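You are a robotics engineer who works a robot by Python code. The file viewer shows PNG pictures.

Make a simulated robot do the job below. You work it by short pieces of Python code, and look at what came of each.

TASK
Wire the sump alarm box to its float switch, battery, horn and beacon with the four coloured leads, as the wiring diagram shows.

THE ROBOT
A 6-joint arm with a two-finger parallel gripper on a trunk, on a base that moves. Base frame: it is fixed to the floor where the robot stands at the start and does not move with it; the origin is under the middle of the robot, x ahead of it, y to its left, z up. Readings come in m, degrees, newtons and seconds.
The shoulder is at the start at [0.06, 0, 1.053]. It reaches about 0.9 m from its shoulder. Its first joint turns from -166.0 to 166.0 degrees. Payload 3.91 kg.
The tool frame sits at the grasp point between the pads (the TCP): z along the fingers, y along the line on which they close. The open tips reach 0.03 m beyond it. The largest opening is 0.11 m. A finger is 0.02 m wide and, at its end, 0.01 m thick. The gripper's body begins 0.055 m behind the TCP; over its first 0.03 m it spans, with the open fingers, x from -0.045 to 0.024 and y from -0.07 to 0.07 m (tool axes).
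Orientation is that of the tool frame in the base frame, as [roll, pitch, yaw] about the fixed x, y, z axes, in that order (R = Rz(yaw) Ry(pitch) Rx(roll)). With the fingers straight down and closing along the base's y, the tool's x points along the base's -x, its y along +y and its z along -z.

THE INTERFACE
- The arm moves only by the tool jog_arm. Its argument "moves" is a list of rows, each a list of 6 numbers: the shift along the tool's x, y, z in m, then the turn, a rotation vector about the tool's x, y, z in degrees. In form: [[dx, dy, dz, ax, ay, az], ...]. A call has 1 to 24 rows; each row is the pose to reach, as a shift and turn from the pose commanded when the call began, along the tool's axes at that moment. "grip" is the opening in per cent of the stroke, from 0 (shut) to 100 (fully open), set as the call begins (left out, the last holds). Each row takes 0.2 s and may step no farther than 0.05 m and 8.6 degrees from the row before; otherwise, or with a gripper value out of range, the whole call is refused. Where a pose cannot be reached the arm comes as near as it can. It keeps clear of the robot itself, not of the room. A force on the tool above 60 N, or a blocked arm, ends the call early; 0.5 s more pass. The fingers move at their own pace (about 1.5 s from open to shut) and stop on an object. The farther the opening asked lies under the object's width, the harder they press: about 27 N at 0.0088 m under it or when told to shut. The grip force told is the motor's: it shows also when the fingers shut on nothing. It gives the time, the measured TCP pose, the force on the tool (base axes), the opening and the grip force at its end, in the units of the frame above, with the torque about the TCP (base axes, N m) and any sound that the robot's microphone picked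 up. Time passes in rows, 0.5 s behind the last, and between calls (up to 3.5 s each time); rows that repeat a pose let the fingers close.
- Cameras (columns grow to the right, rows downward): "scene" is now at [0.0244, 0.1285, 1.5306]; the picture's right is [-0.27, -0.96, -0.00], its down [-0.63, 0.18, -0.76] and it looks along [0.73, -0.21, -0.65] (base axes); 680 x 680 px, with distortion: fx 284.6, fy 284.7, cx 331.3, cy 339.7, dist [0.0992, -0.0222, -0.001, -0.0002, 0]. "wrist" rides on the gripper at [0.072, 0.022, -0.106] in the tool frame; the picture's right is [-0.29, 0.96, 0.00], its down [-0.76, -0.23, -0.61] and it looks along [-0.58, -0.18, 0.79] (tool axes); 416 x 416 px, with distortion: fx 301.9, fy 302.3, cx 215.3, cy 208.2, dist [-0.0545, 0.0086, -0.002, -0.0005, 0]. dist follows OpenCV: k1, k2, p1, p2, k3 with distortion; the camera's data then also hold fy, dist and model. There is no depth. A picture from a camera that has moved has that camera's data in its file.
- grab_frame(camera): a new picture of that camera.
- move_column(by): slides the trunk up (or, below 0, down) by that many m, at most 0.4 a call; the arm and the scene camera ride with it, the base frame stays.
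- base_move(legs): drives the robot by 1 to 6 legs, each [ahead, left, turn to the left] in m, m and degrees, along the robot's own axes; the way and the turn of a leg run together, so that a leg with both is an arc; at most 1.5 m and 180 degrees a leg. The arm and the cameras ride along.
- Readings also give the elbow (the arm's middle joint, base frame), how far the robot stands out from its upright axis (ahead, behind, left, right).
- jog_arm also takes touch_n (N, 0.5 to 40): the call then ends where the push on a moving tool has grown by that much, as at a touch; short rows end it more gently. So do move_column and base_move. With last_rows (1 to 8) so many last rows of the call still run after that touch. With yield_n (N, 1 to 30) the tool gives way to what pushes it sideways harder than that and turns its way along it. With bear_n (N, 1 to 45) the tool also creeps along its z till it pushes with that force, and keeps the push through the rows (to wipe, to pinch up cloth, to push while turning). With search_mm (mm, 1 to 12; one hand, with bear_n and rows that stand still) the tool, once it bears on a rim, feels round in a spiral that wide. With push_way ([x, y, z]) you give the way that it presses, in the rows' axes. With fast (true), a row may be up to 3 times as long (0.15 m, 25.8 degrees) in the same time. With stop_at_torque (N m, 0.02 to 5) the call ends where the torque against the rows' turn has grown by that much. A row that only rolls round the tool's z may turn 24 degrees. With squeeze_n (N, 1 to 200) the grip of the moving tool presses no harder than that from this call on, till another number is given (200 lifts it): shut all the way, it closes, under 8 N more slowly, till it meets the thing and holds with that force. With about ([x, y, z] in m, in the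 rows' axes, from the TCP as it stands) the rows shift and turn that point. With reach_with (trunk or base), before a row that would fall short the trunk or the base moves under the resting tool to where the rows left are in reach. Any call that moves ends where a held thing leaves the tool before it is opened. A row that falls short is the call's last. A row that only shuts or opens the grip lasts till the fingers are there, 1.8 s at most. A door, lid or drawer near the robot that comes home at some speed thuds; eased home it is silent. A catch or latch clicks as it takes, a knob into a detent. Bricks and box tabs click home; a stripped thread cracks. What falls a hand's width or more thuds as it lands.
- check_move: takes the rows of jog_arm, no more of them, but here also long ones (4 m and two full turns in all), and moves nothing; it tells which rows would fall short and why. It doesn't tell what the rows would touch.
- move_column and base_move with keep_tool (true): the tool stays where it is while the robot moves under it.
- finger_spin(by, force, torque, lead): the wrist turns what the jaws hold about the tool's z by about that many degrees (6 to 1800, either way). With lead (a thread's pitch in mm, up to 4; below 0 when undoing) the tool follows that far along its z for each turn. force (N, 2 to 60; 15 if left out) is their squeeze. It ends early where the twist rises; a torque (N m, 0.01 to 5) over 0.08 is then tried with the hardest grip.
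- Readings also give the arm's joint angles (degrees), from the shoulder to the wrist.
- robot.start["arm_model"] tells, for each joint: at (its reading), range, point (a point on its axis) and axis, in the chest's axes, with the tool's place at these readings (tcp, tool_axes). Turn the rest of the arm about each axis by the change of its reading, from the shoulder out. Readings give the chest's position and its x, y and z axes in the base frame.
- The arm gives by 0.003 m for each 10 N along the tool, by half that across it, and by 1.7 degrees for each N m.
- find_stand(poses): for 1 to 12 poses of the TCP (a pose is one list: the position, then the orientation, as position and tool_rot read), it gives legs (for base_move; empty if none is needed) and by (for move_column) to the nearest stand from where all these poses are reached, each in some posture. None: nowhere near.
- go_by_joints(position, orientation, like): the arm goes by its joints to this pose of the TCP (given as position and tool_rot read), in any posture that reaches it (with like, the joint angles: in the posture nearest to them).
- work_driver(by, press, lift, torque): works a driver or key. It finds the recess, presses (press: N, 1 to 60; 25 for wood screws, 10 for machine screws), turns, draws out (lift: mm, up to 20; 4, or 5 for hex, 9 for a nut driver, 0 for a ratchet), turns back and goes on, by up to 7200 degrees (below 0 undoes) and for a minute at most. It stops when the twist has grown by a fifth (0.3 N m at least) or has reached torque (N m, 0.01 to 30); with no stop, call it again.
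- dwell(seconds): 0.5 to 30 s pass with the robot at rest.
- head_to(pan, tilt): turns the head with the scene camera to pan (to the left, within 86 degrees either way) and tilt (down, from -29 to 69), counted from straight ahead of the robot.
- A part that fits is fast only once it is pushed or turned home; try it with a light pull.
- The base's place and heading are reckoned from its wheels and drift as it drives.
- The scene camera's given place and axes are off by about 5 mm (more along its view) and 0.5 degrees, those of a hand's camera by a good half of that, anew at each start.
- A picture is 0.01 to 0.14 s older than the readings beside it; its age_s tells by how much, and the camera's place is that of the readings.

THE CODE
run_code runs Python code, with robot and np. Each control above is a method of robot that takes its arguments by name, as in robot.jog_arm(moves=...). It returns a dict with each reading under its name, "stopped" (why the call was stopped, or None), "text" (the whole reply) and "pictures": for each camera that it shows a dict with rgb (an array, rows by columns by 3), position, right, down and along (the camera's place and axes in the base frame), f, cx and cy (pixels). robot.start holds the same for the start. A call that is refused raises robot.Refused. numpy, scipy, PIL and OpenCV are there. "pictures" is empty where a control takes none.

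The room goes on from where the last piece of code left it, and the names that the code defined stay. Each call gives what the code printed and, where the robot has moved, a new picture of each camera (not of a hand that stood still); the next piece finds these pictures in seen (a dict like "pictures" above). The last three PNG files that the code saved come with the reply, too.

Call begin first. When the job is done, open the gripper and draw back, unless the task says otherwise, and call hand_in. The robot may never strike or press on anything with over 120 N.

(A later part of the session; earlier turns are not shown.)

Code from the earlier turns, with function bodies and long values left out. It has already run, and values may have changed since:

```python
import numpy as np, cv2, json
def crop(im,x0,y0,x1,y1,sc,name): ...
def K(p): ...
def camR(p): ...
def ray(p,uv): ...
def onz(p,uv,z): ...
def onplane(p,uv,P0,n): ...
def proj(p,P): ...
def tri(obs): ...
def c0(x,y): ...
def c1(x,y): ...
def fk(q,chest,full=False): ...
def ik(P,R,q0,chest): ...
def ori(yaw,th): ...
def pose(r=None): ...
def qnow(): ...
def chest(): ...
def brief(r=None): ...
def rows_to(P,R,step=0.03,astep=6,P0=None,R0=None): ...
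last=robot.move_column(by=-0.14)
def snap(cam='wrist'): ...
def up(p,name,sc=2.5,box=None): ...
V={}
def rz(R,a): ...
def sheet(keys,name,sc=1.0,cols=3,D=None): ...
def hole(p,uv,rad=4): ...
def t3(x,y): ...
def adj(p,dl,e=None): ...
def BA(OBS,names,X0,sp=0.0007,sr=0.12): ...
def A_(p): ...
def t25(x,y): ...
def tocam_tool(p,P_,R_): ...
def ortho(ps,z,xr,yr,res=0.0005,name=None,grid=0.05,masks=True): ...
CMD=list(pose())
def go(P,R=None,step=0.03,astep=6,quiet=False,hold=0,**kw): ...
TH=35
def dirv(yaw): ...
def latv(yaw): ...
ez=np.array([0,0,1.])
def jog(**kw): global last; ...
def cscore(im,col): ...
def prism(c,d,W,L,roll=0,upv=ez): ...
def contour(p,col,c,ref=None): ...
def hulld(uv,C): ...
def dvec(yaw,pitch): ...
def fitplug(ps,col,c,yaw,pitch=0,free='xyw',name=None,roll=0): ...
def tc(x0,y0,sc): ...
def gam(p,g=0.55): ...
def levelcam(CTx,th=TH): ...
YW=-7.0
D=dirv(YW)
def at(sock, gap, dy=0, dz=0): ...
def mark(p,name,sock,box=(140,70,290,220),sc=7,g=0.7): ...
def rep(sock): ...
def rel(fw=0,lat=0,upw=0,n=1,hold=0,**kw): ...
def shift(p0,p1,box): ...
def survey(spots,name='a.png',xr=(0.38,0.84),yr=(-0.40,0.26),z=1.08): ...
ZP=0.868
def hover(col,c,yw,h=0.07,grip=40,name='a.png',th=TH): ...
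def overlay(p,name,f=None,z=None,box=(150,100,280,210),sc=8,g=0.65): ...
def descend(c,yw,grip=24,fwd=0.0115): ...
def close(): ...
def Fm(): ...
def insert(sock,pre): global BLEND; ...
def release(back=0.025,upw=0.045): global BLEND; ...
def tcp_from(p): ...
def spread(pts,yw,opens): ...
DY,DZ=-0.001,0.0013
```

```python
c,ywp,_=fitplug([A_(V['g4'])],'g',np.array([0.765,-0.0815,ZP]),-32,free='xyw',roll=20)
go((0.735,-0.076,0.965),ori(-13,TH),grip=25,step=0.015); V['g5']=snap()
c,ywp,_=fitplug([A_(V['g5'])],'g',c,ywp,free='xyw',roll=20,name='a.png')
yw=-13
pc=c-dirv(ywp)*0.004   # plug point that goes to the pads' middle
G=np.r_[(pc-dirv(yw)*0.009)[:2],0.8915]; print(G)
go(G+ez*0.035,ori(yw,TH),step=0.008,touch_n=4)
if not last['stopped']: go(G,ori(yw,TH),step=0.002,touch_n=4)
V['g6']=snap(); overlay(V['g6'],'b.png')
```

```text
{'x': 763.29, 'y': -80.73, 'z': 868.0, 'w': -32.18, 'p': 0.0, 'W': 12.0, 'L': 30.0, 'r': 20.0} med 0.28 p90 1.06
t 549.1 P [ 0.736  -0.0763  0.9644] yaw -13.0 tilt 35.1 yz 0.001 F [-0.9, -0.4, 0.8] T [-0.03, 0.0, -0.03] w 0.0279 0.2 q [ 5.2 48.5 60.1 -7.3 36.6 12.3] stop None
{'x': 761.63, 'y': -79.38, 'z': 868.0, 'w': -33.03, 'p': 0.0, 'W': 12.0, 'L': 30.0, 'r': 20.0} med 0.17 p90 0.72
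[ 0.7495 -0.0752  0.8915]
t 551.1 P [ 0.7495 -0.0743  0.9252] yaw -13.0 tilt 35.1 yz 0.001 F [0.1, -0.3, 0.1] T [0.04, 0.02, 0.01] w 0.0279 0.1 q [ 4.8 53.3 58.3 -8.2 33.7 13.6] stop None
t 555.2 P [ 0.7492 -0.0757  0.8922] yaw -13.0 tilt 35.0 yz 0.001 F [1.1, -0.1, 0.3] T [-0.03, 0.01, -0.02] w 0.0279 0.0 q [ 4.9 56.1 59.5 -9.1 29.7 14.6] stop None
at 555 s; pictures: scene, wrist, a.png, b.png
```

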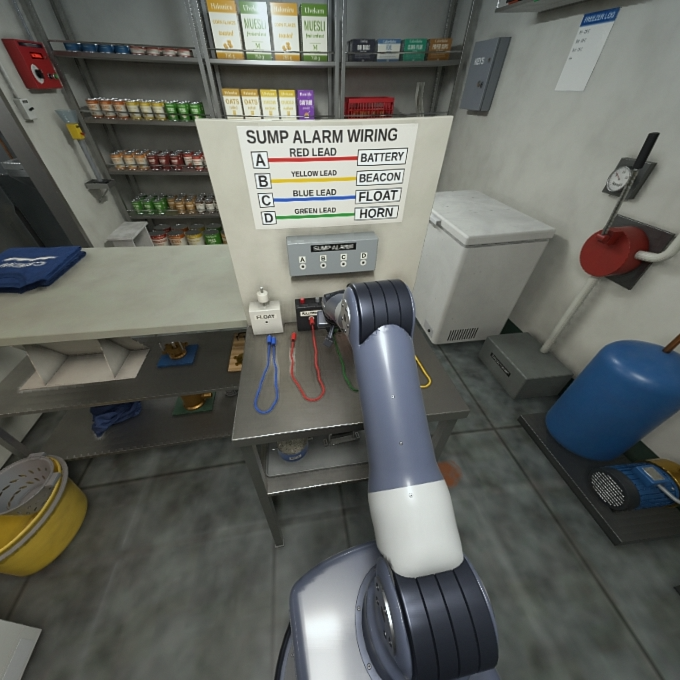

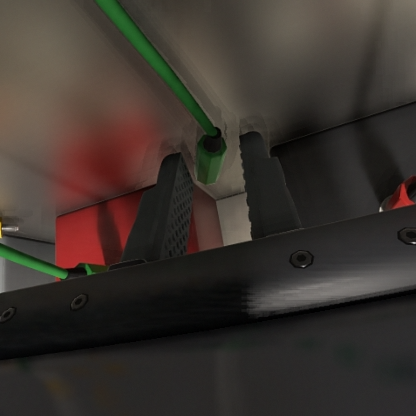

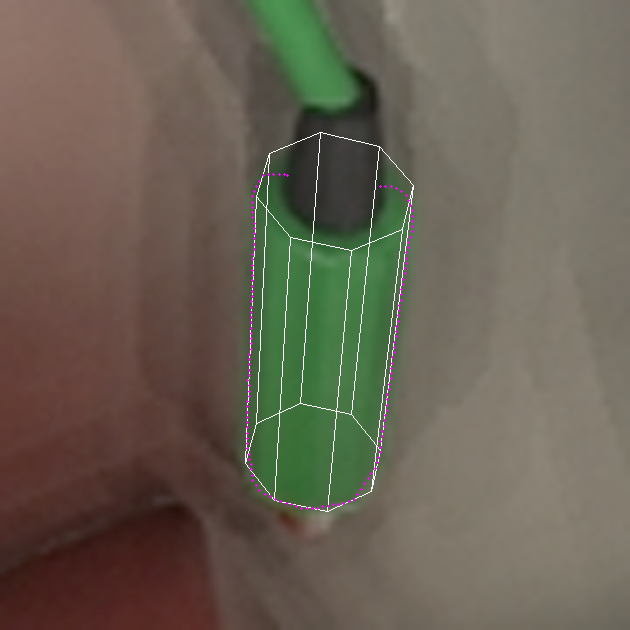

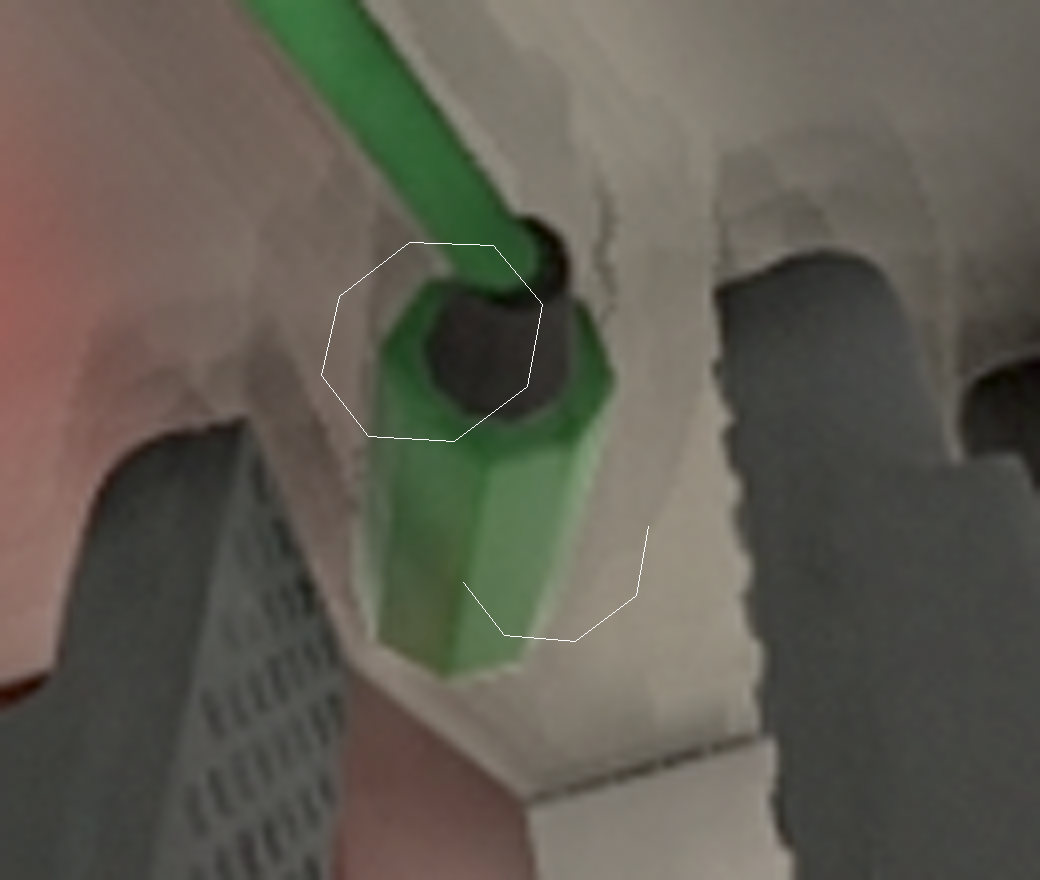

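```python
for g in (20,16): jog(moves=[[0]*6]*2,grip=g)
jog(moves=[[0]*6]*5,grip=0,squeeze_n=5); brief(); V['g7']=snap(); overlay(V['g7'],'a.png')
jog(moves=[[0]*6]*2,grip=16,squeeze_n=200)
close(); V['g8']=snap(); overlay(V['g8'],'b.png')
```

```text
t 558.5 P [ 0.7491 -0.0756  0.8912] yaw -13.0 tilt 34.8 yz -0.000 F [0.4, 0.2, 0.2] T [-0.01, -0.01, 0.03] w 0.0134 5.8 q [ 4.9 56.3 59.1 -9.2 30.3 14.5] stop None
t 560.8 P [ 0.7502 -0.0756  0.8916] yaw -12.9 tilt 35.3 yz -0.003 F [0.4, -0.5, 0.2] T [-0.03, -0.02, -0.03] w 0.0127 27.1 q [ 4.8 56.2 59.4 -9.7 29.7 15. ] stop None
at 561 s; pictures: scene, wrist, a.png, b.png
```

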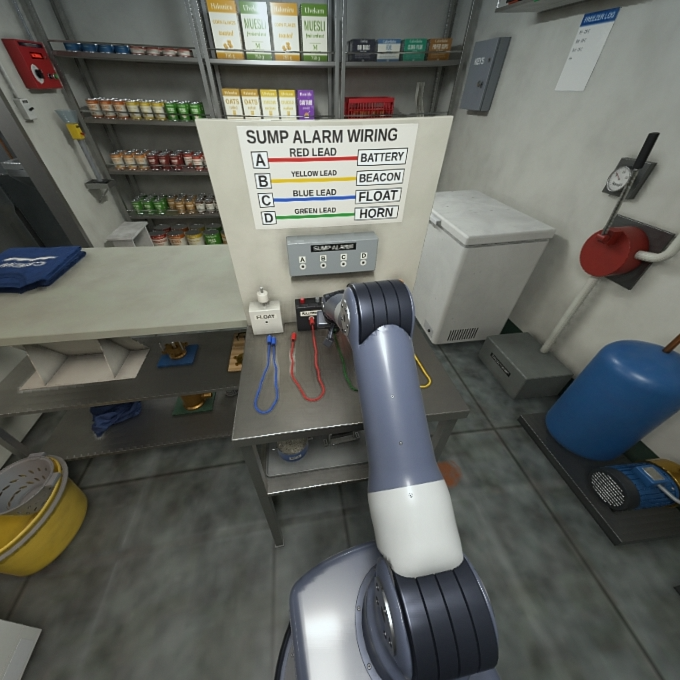

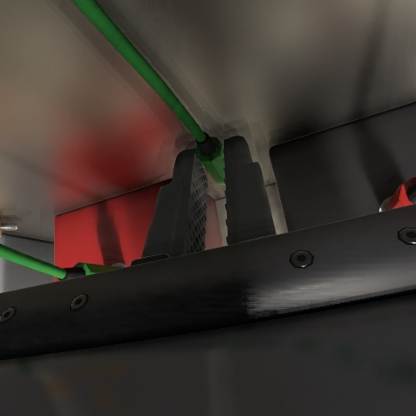

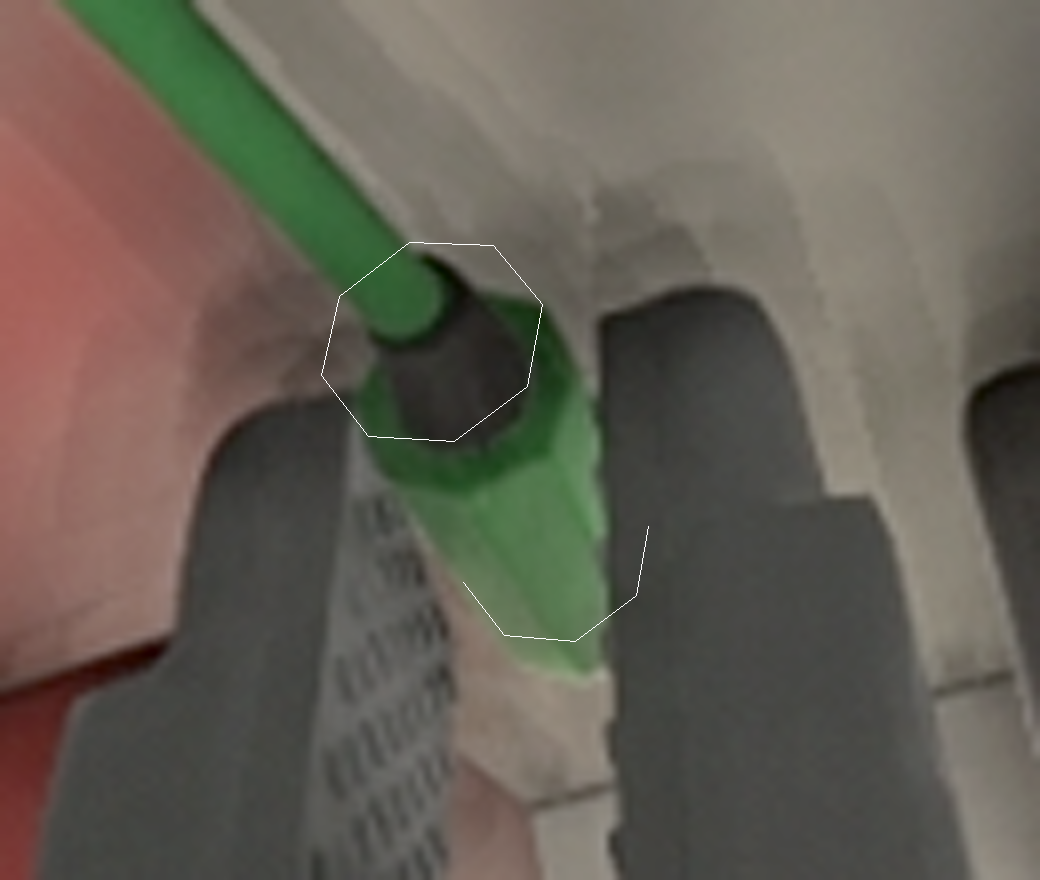

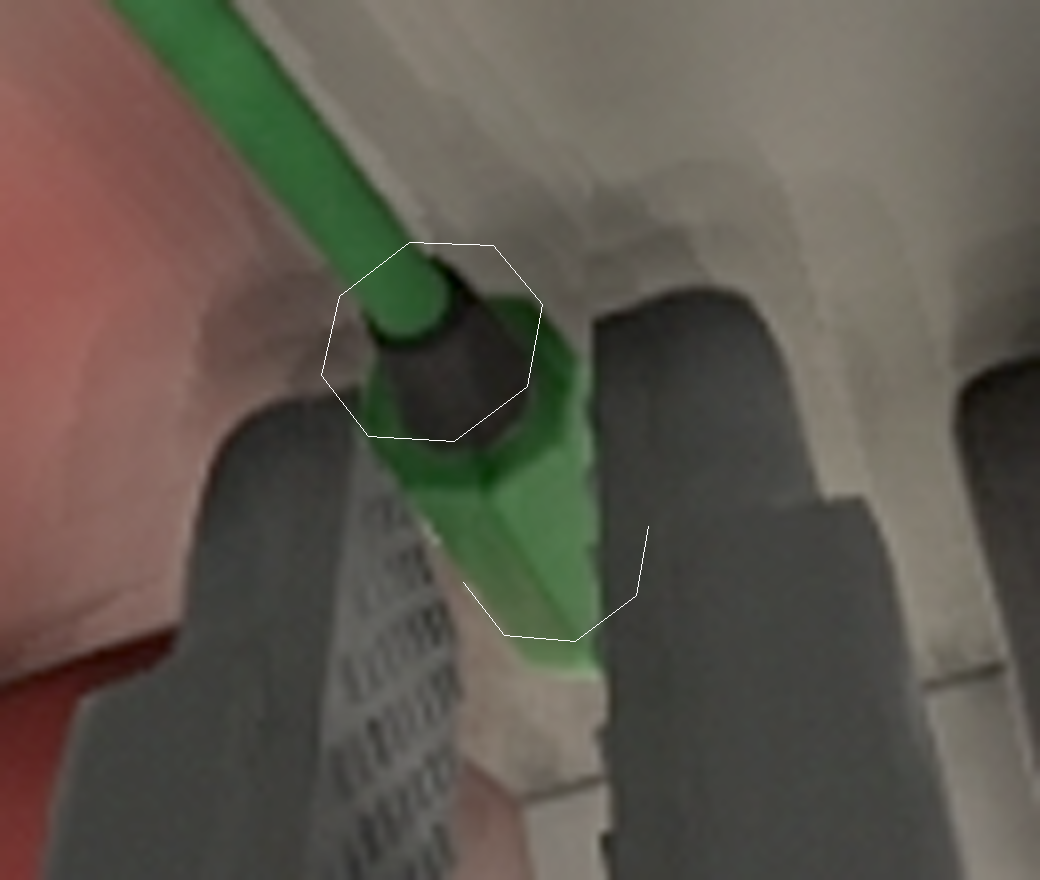

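```python
jog(moves=[[0]*6]*2,grip=17)
go(CMD[0]+dirv(-13)*0.0045,step=0.0015,touch_n=3)
close(); V['g9']=snap(); overlay(V['g9'],'a.png')
go(CMD[0]+ez*0.008-D*0.004,step=0.003)
go((0.715,-0.076,0.96),ori(-9,TH),step=0.006)
go((0.70,-0.10,1.06),ori(YW,TH),step=0.008)
go(at('D',0.04,DY,DZ),ori(YW,TH),step=0.008)
go(at('D',0.021,DY,DZ),ori(YW,TH),step=0.005)
jog(moves=[[0]*6]*2); rep('D')
V['g10']=snap(); overlay(V['g10'],'b.png'); mark(V['g10'],'c.png','D')
```

```text
t 562.8 P [ 0.7539 -0.0765  0.8903] yaw -12.9 tilt 35.3 yz -0.003 F [1.1, 0.1, 0.0] T [0.02, -0.03, -0.04] w 0.0188 0.1 q [ 4.9 56.7 58.3 -9.5 30.4 14.7] stop None
t 564.1 P [ 0.7538 -0.076   0.8904] yaw -13.0 tilt 35.1 yz -0.003 F [0.4, 0.0, -0.2] T [0.02, -0.02, -0.01] w 0.0128 26.6 q [ 4.8 56.7 58.3 -9.5 30.5 14.8] stop None
t 565.0 P [ 0.7499 -0.0755  0.899 ] yaw -13.0 tilt 35.1 yz -0.003 F [0.2, 0.0, 0.4] T [0.0, 0.03, -0.03] w 0.0128 26.7 q [ 4.8 55.6 59.1 -9.5 30.8 14.8] stop None
t 567.7 P [ 0.7164 -0.0772  0.9596] yaw -9.0 tilt 35.0 yz 0.003 F [0.9, 0.1, -0.6] T [0.02, 0.0, 0.01] w 0.0128 27.1 q [ 6.3 45.8 65.7 -2.4 33.6  4.3] stop None
t 570.9 P [ 0.6991 -0.0994  1.0604] yaw -7.0 tilt 34.6 yz 0.001 F [-0.1, 0.8, -0.6] T [0.0, 0.01, 0.02] w 0.0128 27.1 q [ 9.4 38.3 60.1  2.  46.9 -3.3] stop None
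t 573.7 P [ 0.7029 -0.1631  1.1254] yaw -6.8 tilt 35.0 yz -0.000 F [0.3, -0.3, -0.3] T [0.0, -0.01, -0.02] w 0.0128 27.2 q [ 15.7  39.5  47.1   6.   58.7 -10.3] stop None
t 574.9 P [ 0.7233 -0.1635  1.1242] yaw -6.8 tilt 35.0 yz -0.000 F [0.6, -1.1, 0.0] T [-0.03, -0.02, 0.01] w 0.0128 26.6 q [15.4 43.3 41.2  5.5 60.8 -9.7] stop None
   gap 20.1 lat -1.0 up 1.1 | F fwd 0.2 lat 0.1 up -0.6 | w 0.0128 []
at 575 s; pictures: scene, wrist, a.png, b.png, c.png
```

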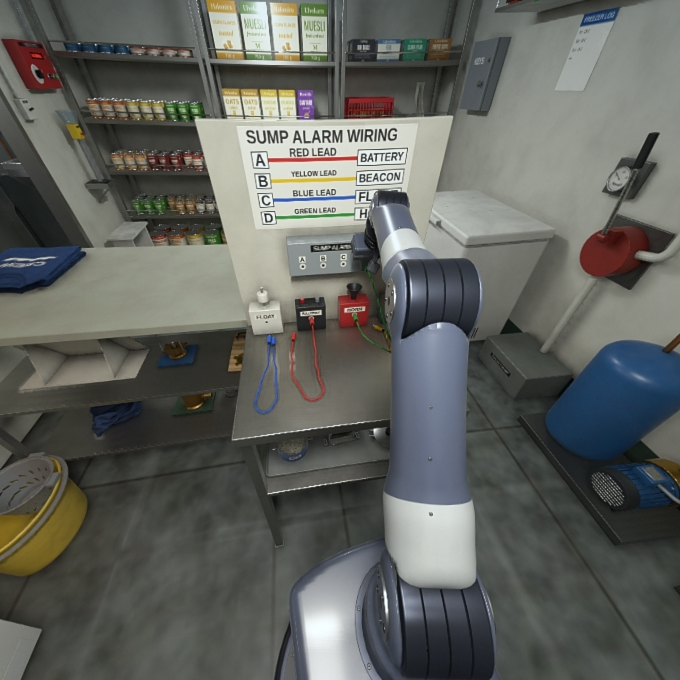

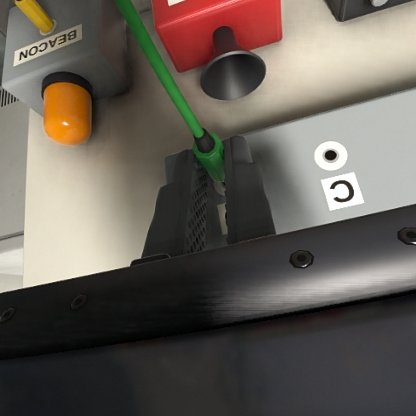

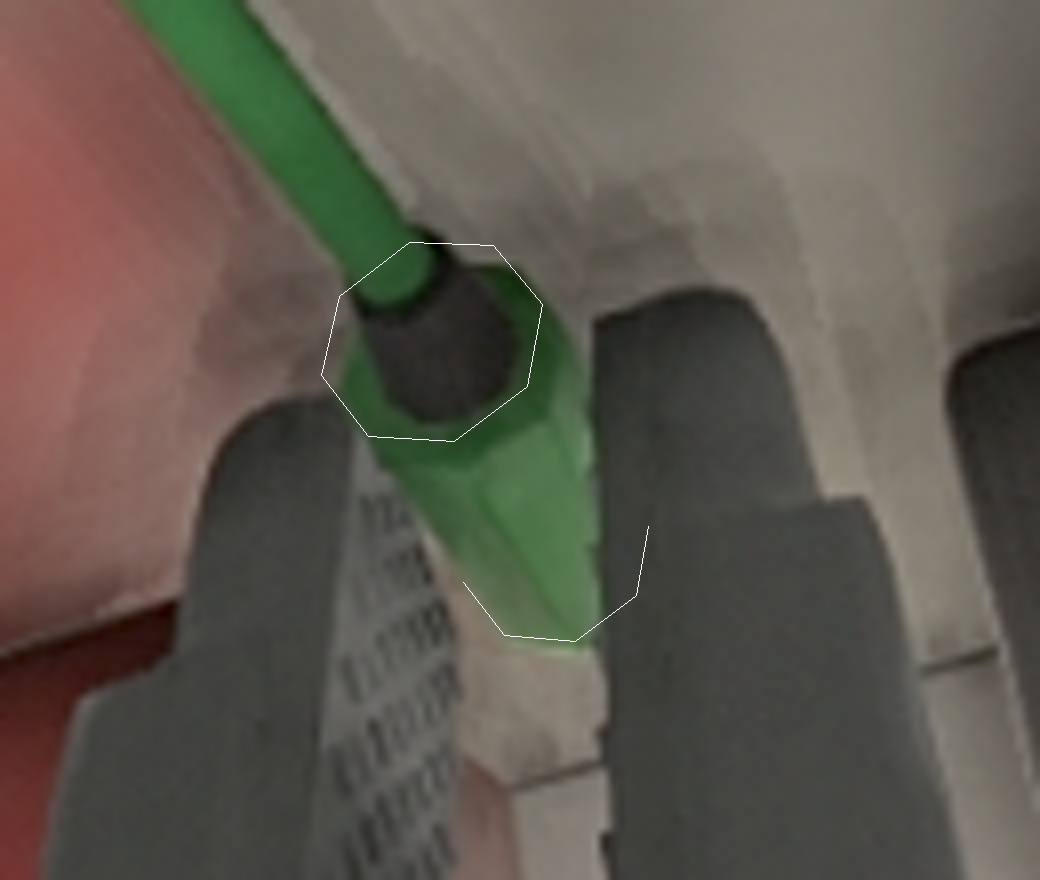

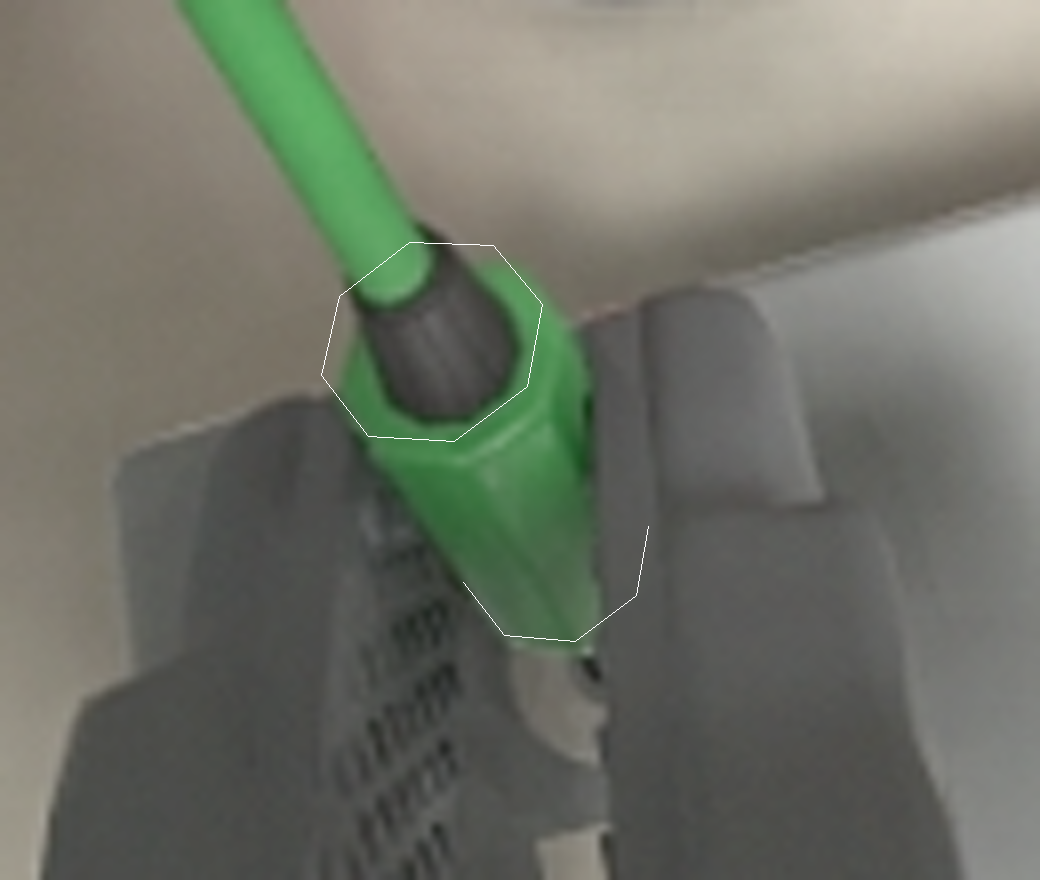

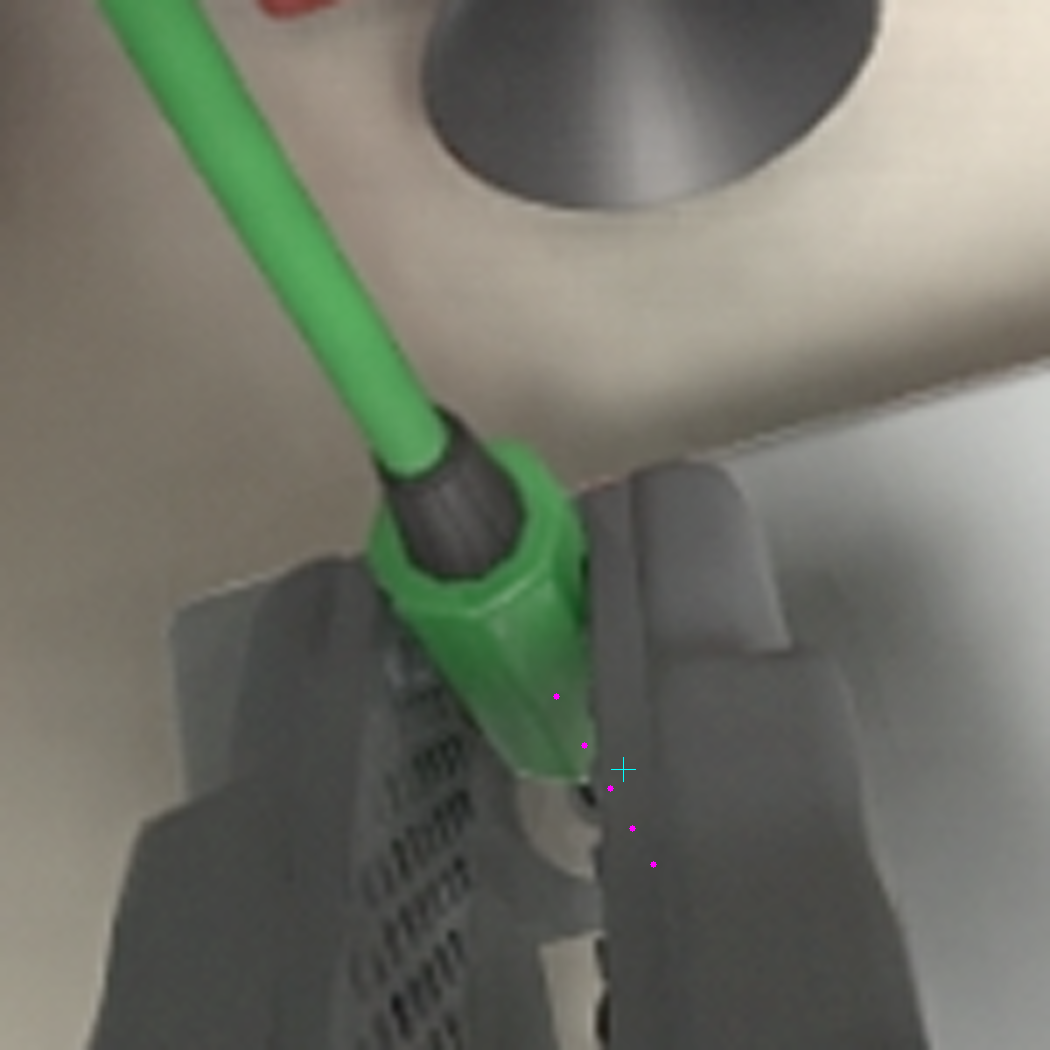

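```python
BLEND=0; rel(0,0.0002,-0.0008)
ok=insert('D',0.005); print(ok)
if ok:
    V['g11']=release(); up(V['g11'],'b.png',3,(0,0,416,290))
    go((0.60,-0.12,1.22),ori(YW,25)); go((0.50,-0.32,1.22),ori(YW,20))
    p=snap('scene'); up(p,'a.png',6,(240,230,440,430)); V['g12']=snap(); up(V['g12'],'c.png',3,(0,0,416,290))
```

```text
gap 14.8 lat -0.7 up 0.9 | F fwd -0.4 lat 0.2 up 0.0 | w 0.0128 []
   gap 13.7 lat 0.4 up 0.4 | F fwd -0.1 lat -0.1 up -0.2 | w 0.0128 []
   gap 12.0 lat -0.9 up 1.3 | F fwd -0.1 lat -0.1 up -0.1 | w 0.0128 []
   gap 11.8 lat 0.0 up 0.9 | F fwd -2.0 lat -0.8 up -1.0 | w 0.0128 []
   gap 10.4 lat -0.0 up 0.8 | F fwd -3.4 lat -0.2 up -1.0 | w 0.0128 []
   gap 7.9 lat -1.0 up 1.4 | F fwd -5.8 lat -0.1 up -1.4 | w 0.0128 []
   gap 7.5 lat -1.1 up 1.4 | F fwd -7.2 lat -0.2 up 0.2 | w 0.0128 []
   gap 9.2 lat -1.2 up 2.1 | F fwd -7.9 lat -1.2 up -0.7 | w 0.0128 []
   gap 9.1 lat -1.9 up 1.4 | F fwd -9.8 lat -0.1 up 0.6 | w 0.0128 []
   gap 7.0 lat -0.8 up 1.4 | F fwd -12.4 lat 0.2 up 0.2 | w 0.0128 []
   gap 3.1 lat -1.3 up 2.8 | F fwd -8.8 lat 0.6 up -0.3 | w 0.0128 ['heard: snap']
   gap 2.8 lat -1.3 up 2.8 | F fwd -10.0 lat 0.3 up -0.2 | w 0.0128 []
   gap 2.7 lat -1.3 up 2.9 | F fwd -15.6 lat 1.1 up 1.1 | w 0.0128 []
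   gap 3.1 lat -1.1 up 2.4 | F fwd 1.2 lat -1.1 up 1.2 | w 0.0128 []
   gap 4.6 lat -0.4 up 1.5 | F fwd 6.1 lat -0.5 up 2.2 | w 0.0128 []
pull 6.101344207890108 picture change 12.37
   gap 4.5 lat -0.3 up 1.7 | F fwd 0.4 lat -0.7 up 2.4 | w 0.0128 []
True
t 595.4 P [ 0.7148 -0.1625  1.1691] yaw -7.0 tilt 35.2 yz -0.001 F [0.4, -0.9, -0.7] T [0.01, -0.01, 0.02] w 0.0309 0.0 q [15.5 41.9 35.8  5.2 67.3 -9. ] stop None
t 596.9 P [ 0.5979 -0.1207  1.219 ] yaw -7.1 tilt 25.3 yz -0.000 F [-0.8, 0.6, -0.1] T [-0.01, -0.02, 0.0] w 0.0309 0.2 q [13.8 25.9 48.8  3.  80.2 -6.6] stop None
t 599.4 P [ 0.4987 -0.3222  1.2196] yaw -6.9 tilt 20.1 yz 0.007 F [-0.3, 1.2, 0.4] T [0.03, 0.01, 0.02] w 0.0309 0.0 q [ 40.6  29.9  41.8  11.4  91.4 -31.8] stop None
at 599 s; pictures: scene, wrist, b.png, a.png, c.png
```

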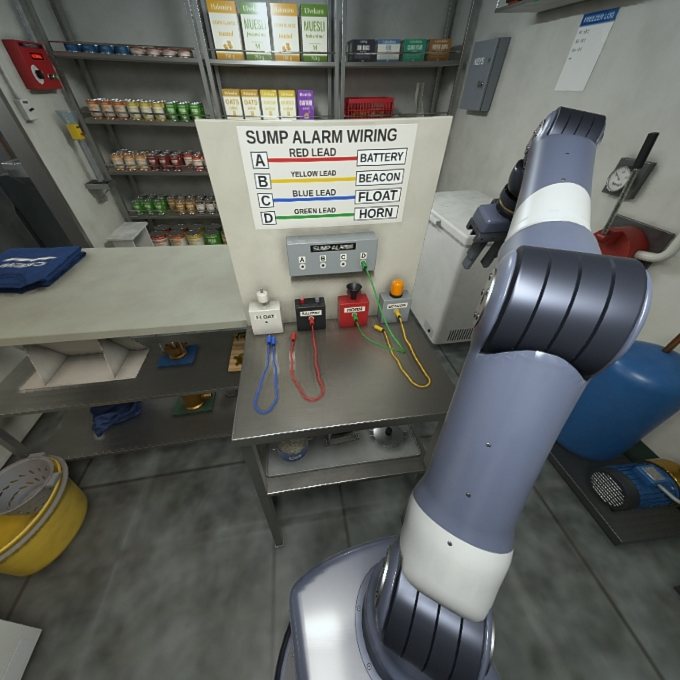

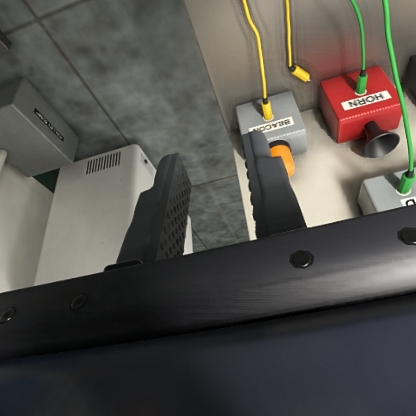

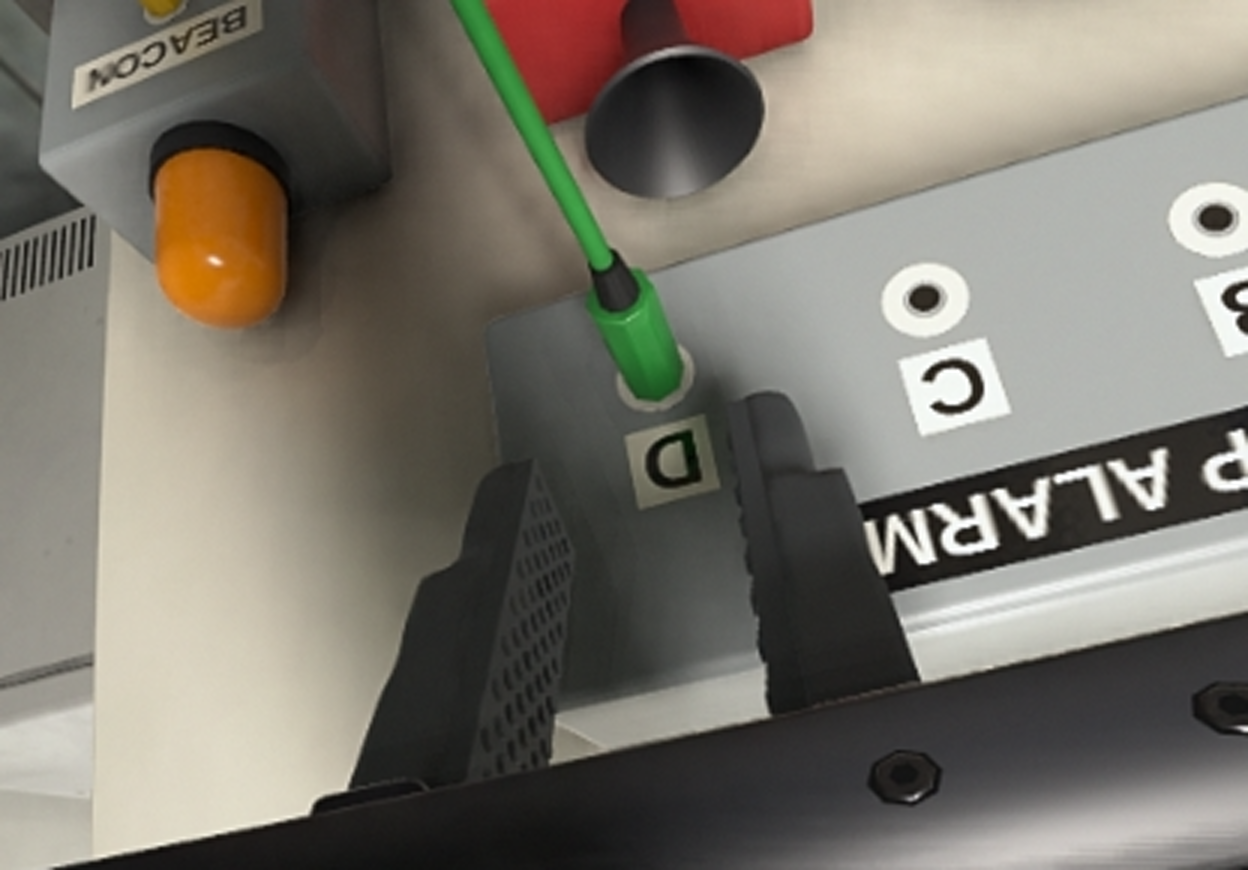

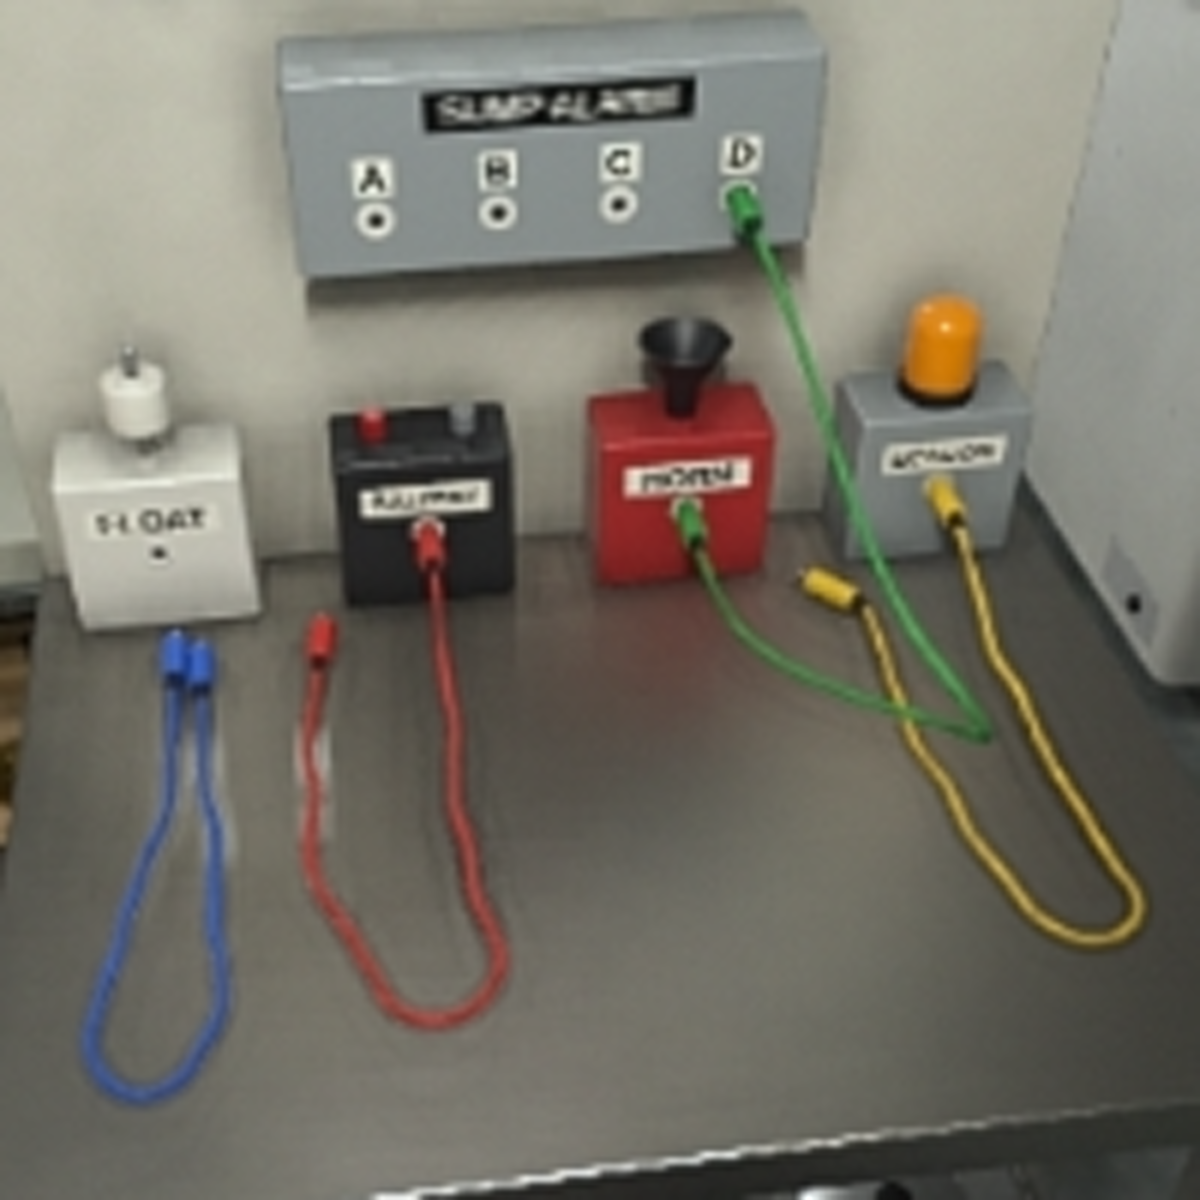

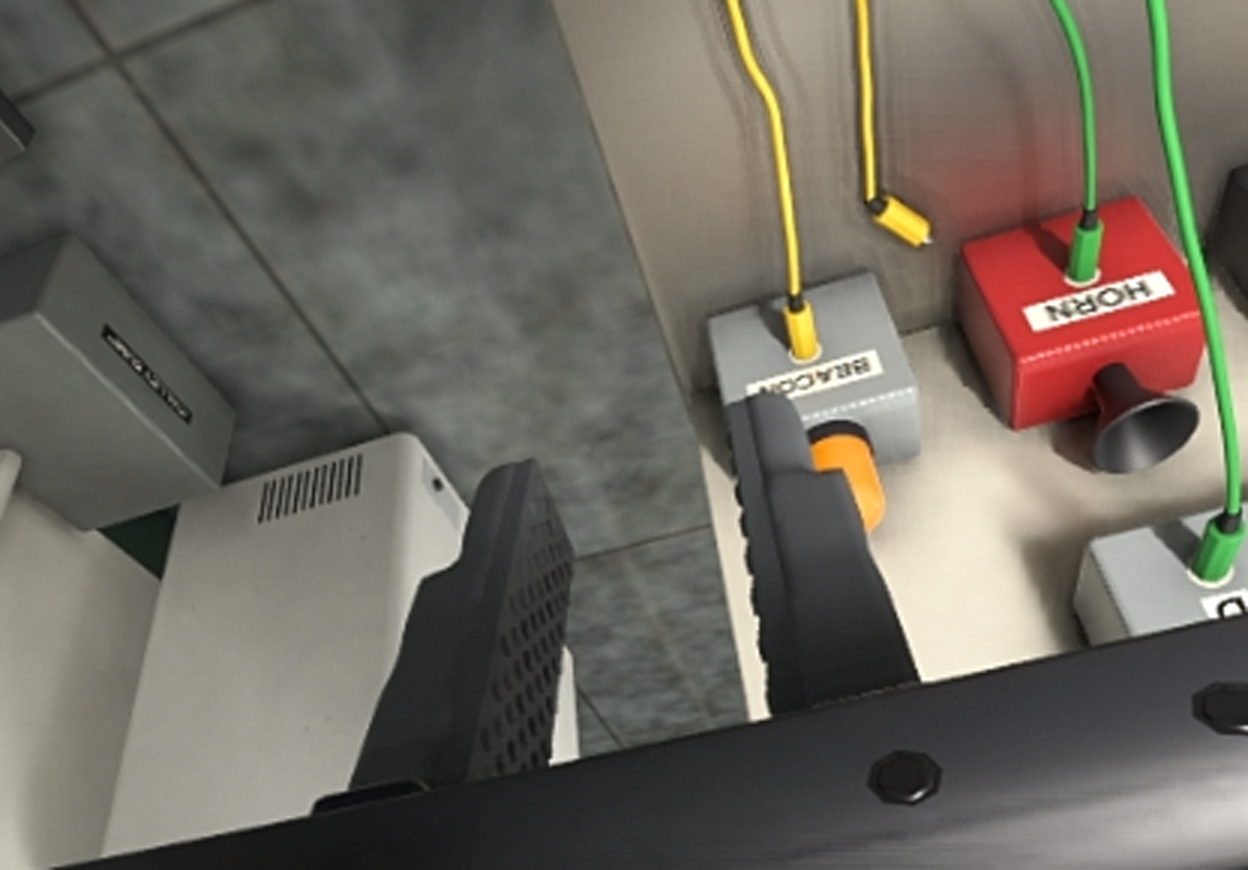

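```python
go((0.50,-0.20,1.22),ori(YW,0),grip=100); V['o1']=snap()
go((0.52,-0.05,1.22),ori(YW,0)); V['o2']=snap()
go((0.60,0.08,1.18),ori(-10,25),grip=40)
go((0.70,0.08,1.02),ori(-15,TH))
c,yw,V['r21']=hover('r',(0.766,0.0635),-16)
V['r22']=descend(c,yw); overlay(V['r22'],'b.png')
sheet(['o1','o2'],'c.png',sc=1.8,cols=2)
```

```text
t 600.9 P [ 0.5007 -0.2004  1.219 ] yaw -7.1 tilt 0.0 yz -0.002 F [-0.1, 1.0, -0.6] T [0.03, 0.0, -0.05] w 0.1095 0.0 q [ 24.6  30.4  38.8   0.  110.7 -17.5] stop None
t 603.1 P [ 0.5201 -0.0497  1.219 ] yaw -7.0 tilt -0.0 yz 0.000 F [0.5, 0.3, 0.3] T [-0.01, 0.03, -0.01] w 0.1095 0.0 q [  6.5  26.2  44.9   0.1 108.8   0.6] stop None
t 604.7 P [0.601  0.0813 1.1813] yaw -10.0 tilt 25.2 yz -0.002 F [-0.5, -0.2, -0.5] T [0.01, 0.03, 0.01] w 0.0437 0.1 q [-11.9  24.9  56.7  -9.4  74.9  22.4] stop None
t 606.7 P [0.7017 0.0804 1.0191] yaw -14.9 tilt 35.0 yz 0.000 F [0.9, 0.0, 0.2] T [0.03, -0.02, -0.02] w 0.0437 0.1 q [-11.7  41.5  62.4 -20.9  45.9  37.2] stop None
t 608.2 P [0.7552 0.0667 0.9598] yaw -15.9 tilt 34.8 yz -0.000 F [-0.1, -0.1, 0.3] T [0.01, -0.04, 0.01] w 0.0437 0.0 q [ -9.6  53.   52.3 -20.7  44.3  36.5] stop None
{'x': 762.12, 'y': 63.66, 'z': 868.0, 'w': -15.1, 'p': 0.0, 'W': 12.0, 'L': 30.0, 'r': 20.0} med 0.3 p90 0.92
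t 612.9 P [0.751  0.0664 0.8922] yaw -15.0 tilt 35.0 yz 0.001 F [-1.0, -0.5, 0.6] T [0.03, -0.02, 0.01] w 0.0267 0.0 q [ -9.4  57.3  56.8 -24.   35.7  40.4] stop None
at 613 s; pictures: scene, wrist, a.png, b.png, c.png
```

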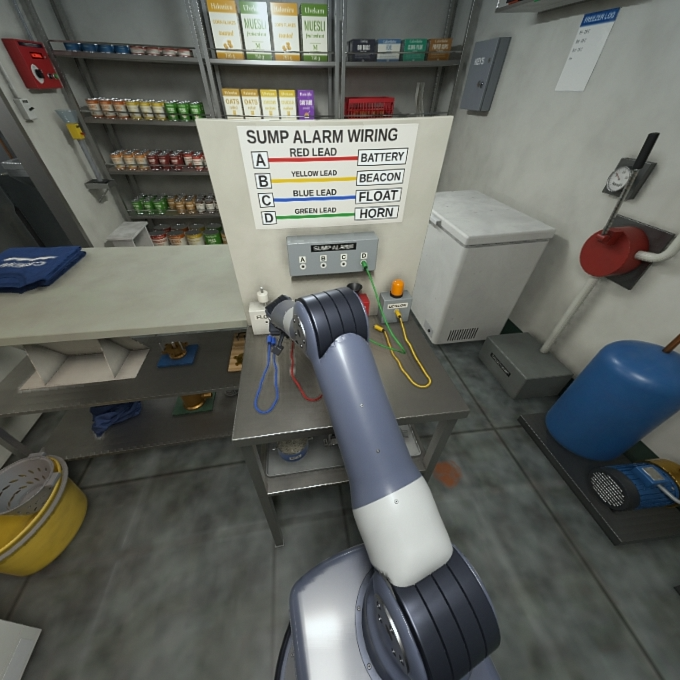

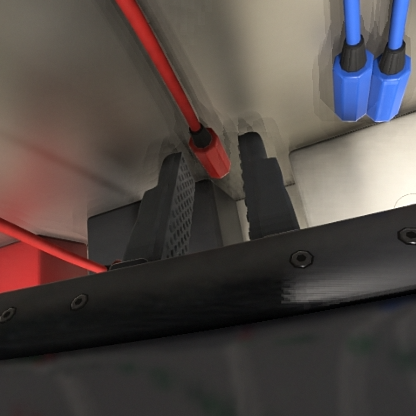

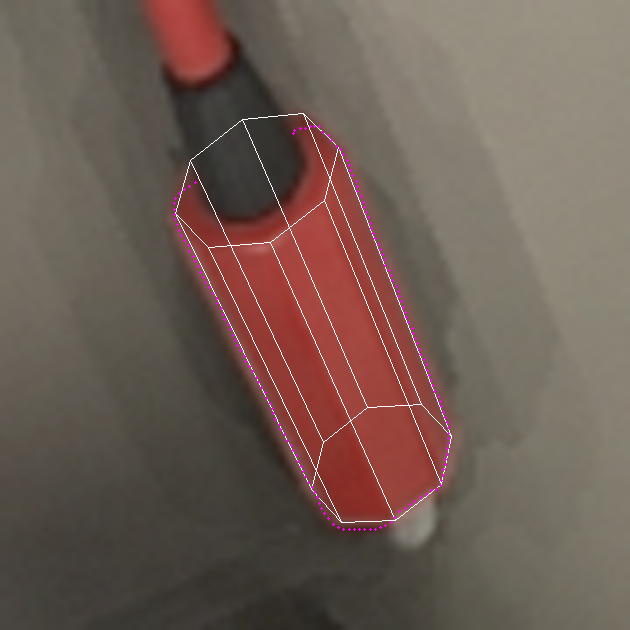

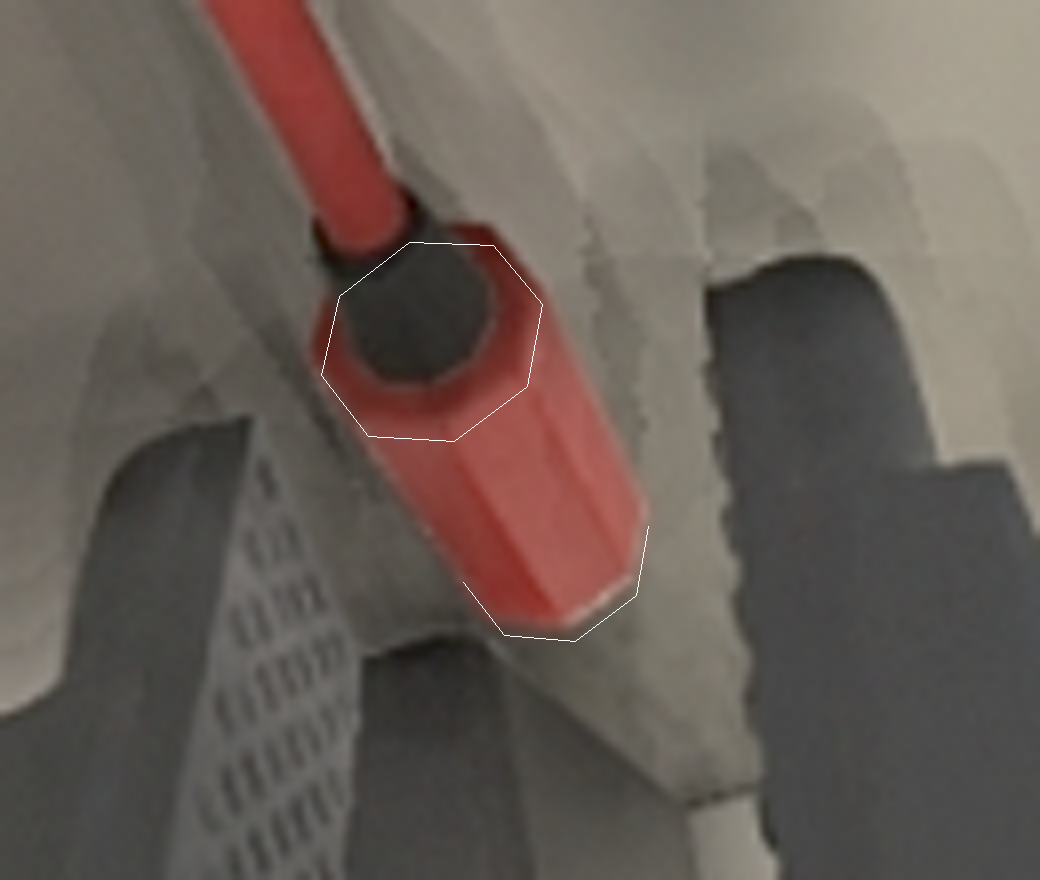

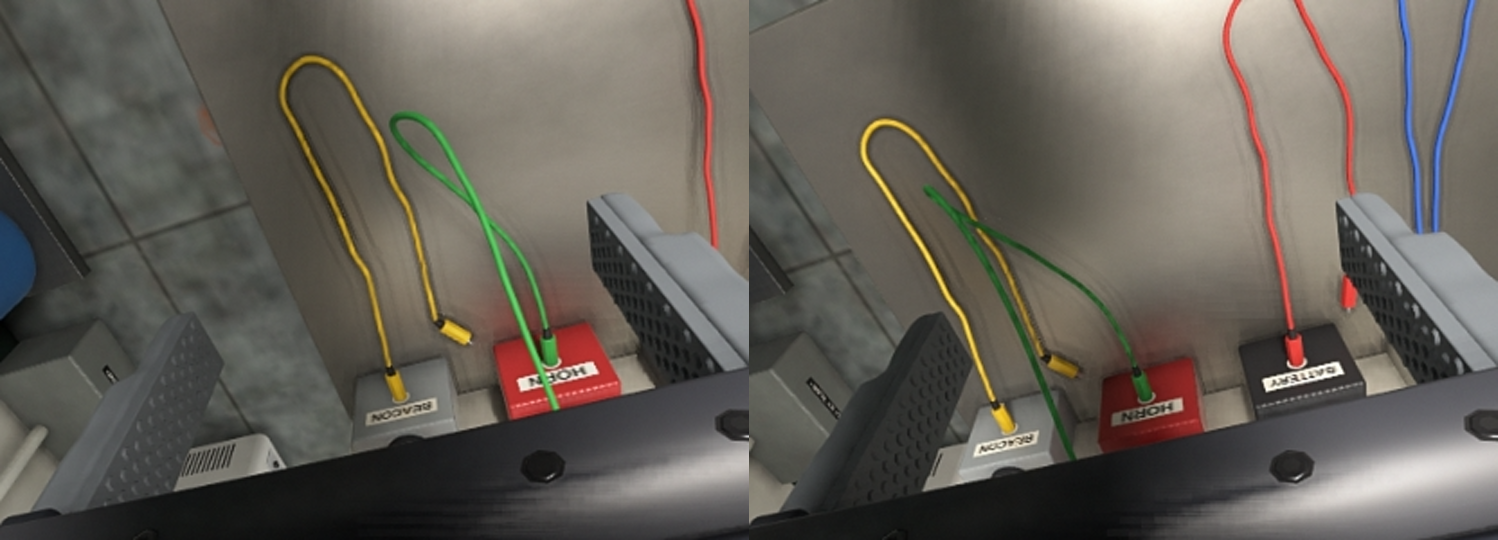

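```python
BLEND=0; go(CMD[0]-dirv(yw)*0.0018-ez*0.0005,step=0.001,touch_n=3); BLEND=0.3
close()
go(CMD[0]+ez*0.008-D*0.002,step=0.003)
go((0.73,0.068,0.96),ori(-10,TH),step=0.006)
go((0.715,0.05,1.06),ori(YW,TH),step=0.008)
go(at('A',0.04,DY,DZ),ori(YW,TH),step=0.008)
go(at('A',0.021,DY,DZ),ori(YW,TH),step=0.005)
jog(moves=[[0]*6]*2); rep('A')
V['r23']=snap(); overlay(V['r23'],'b.png'); mark(V['r23'],'c.png','A')
```

```text
t 613.6 P [0.7507 0.0676 0.8919] yaw -15.0 tilt 35.0 yz 0.001 F [-0.1, -0.3, 0.7] T [-0.01, 0.01, 0.0] w 0.0267 0.0 q [ -9.6  57.1  57.3 -24.2  35.5  40.8] stop None
t 615.2 P [0.7509 0.0674 0.8917] yaw -15.0 tilt 35.2 yz 0.000 F [0.9, 0.3, 2.3] T [-0.02, -0.03, -0.02] w 0.0123 26.7 q [ -9.6  57.1  57.3 -24.4  35.5  40.9] stop None
t 616.3 P [0.7485 0.0676 0.9007] yaw -15.2 tilt 35.0 yz -0.001 F [0.8, -0.3, 0.5] T [-0.03, 0.01, 0.03] w 0.0123 27.3 q [ -9.7  56.2  57.6 -24.   36.2  40.4] stop None
t 619.0 P [0.728  0.066  0.9592] yaw -10.3 tilt 34.8 yz -0.000 F [1.1, -0.5, 0.0] T [-0.02, -0.02, -0.01] w 0.0123 27.4 q [ -8.9  48.5  60.9 -17.5  38.6  29.9] stop None
t 622.2 P [0.7125 0.0501 1.0599] yaw -7.2 tilt 35.3 yz 0.004 F [-0.2, 0.1, 0.3] T [0.02, 0.02, 0.01] w 0.0123 27.2 q [ -6.8  39.8  58.2 -10.5  47.9  18.7] stop None
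t 624.8 P [0.725  0.0185 1.124 ] yaw -7.2 tilt 35.3 yz 0.004 F [0.0, -0.2, 1.0] T [-0.02, -0.03, 0.01] w 0.0123 27.3 q [-3.2 39.7 47.  -6.7 58.6 12.2] stop None
t 626.2 P [0.7433 0.0166 1.1252] yaw -7.0 tilt 34.9 yz -0.001 F [-1.0, -0.6, 0.5] T [0.02, 0.01, -0.02] w 0.0123 27.1 q [-2.9 43.4 40.8 -6.4 61.3 11.1] stop None
   gap 21.6 lat -0.1 up 2.1 | F fwd 0.1 lat 0.2 up -0.1 | w 0.0123 []
at 627 s; pictures: scene, wrist, b.png, c.png
```

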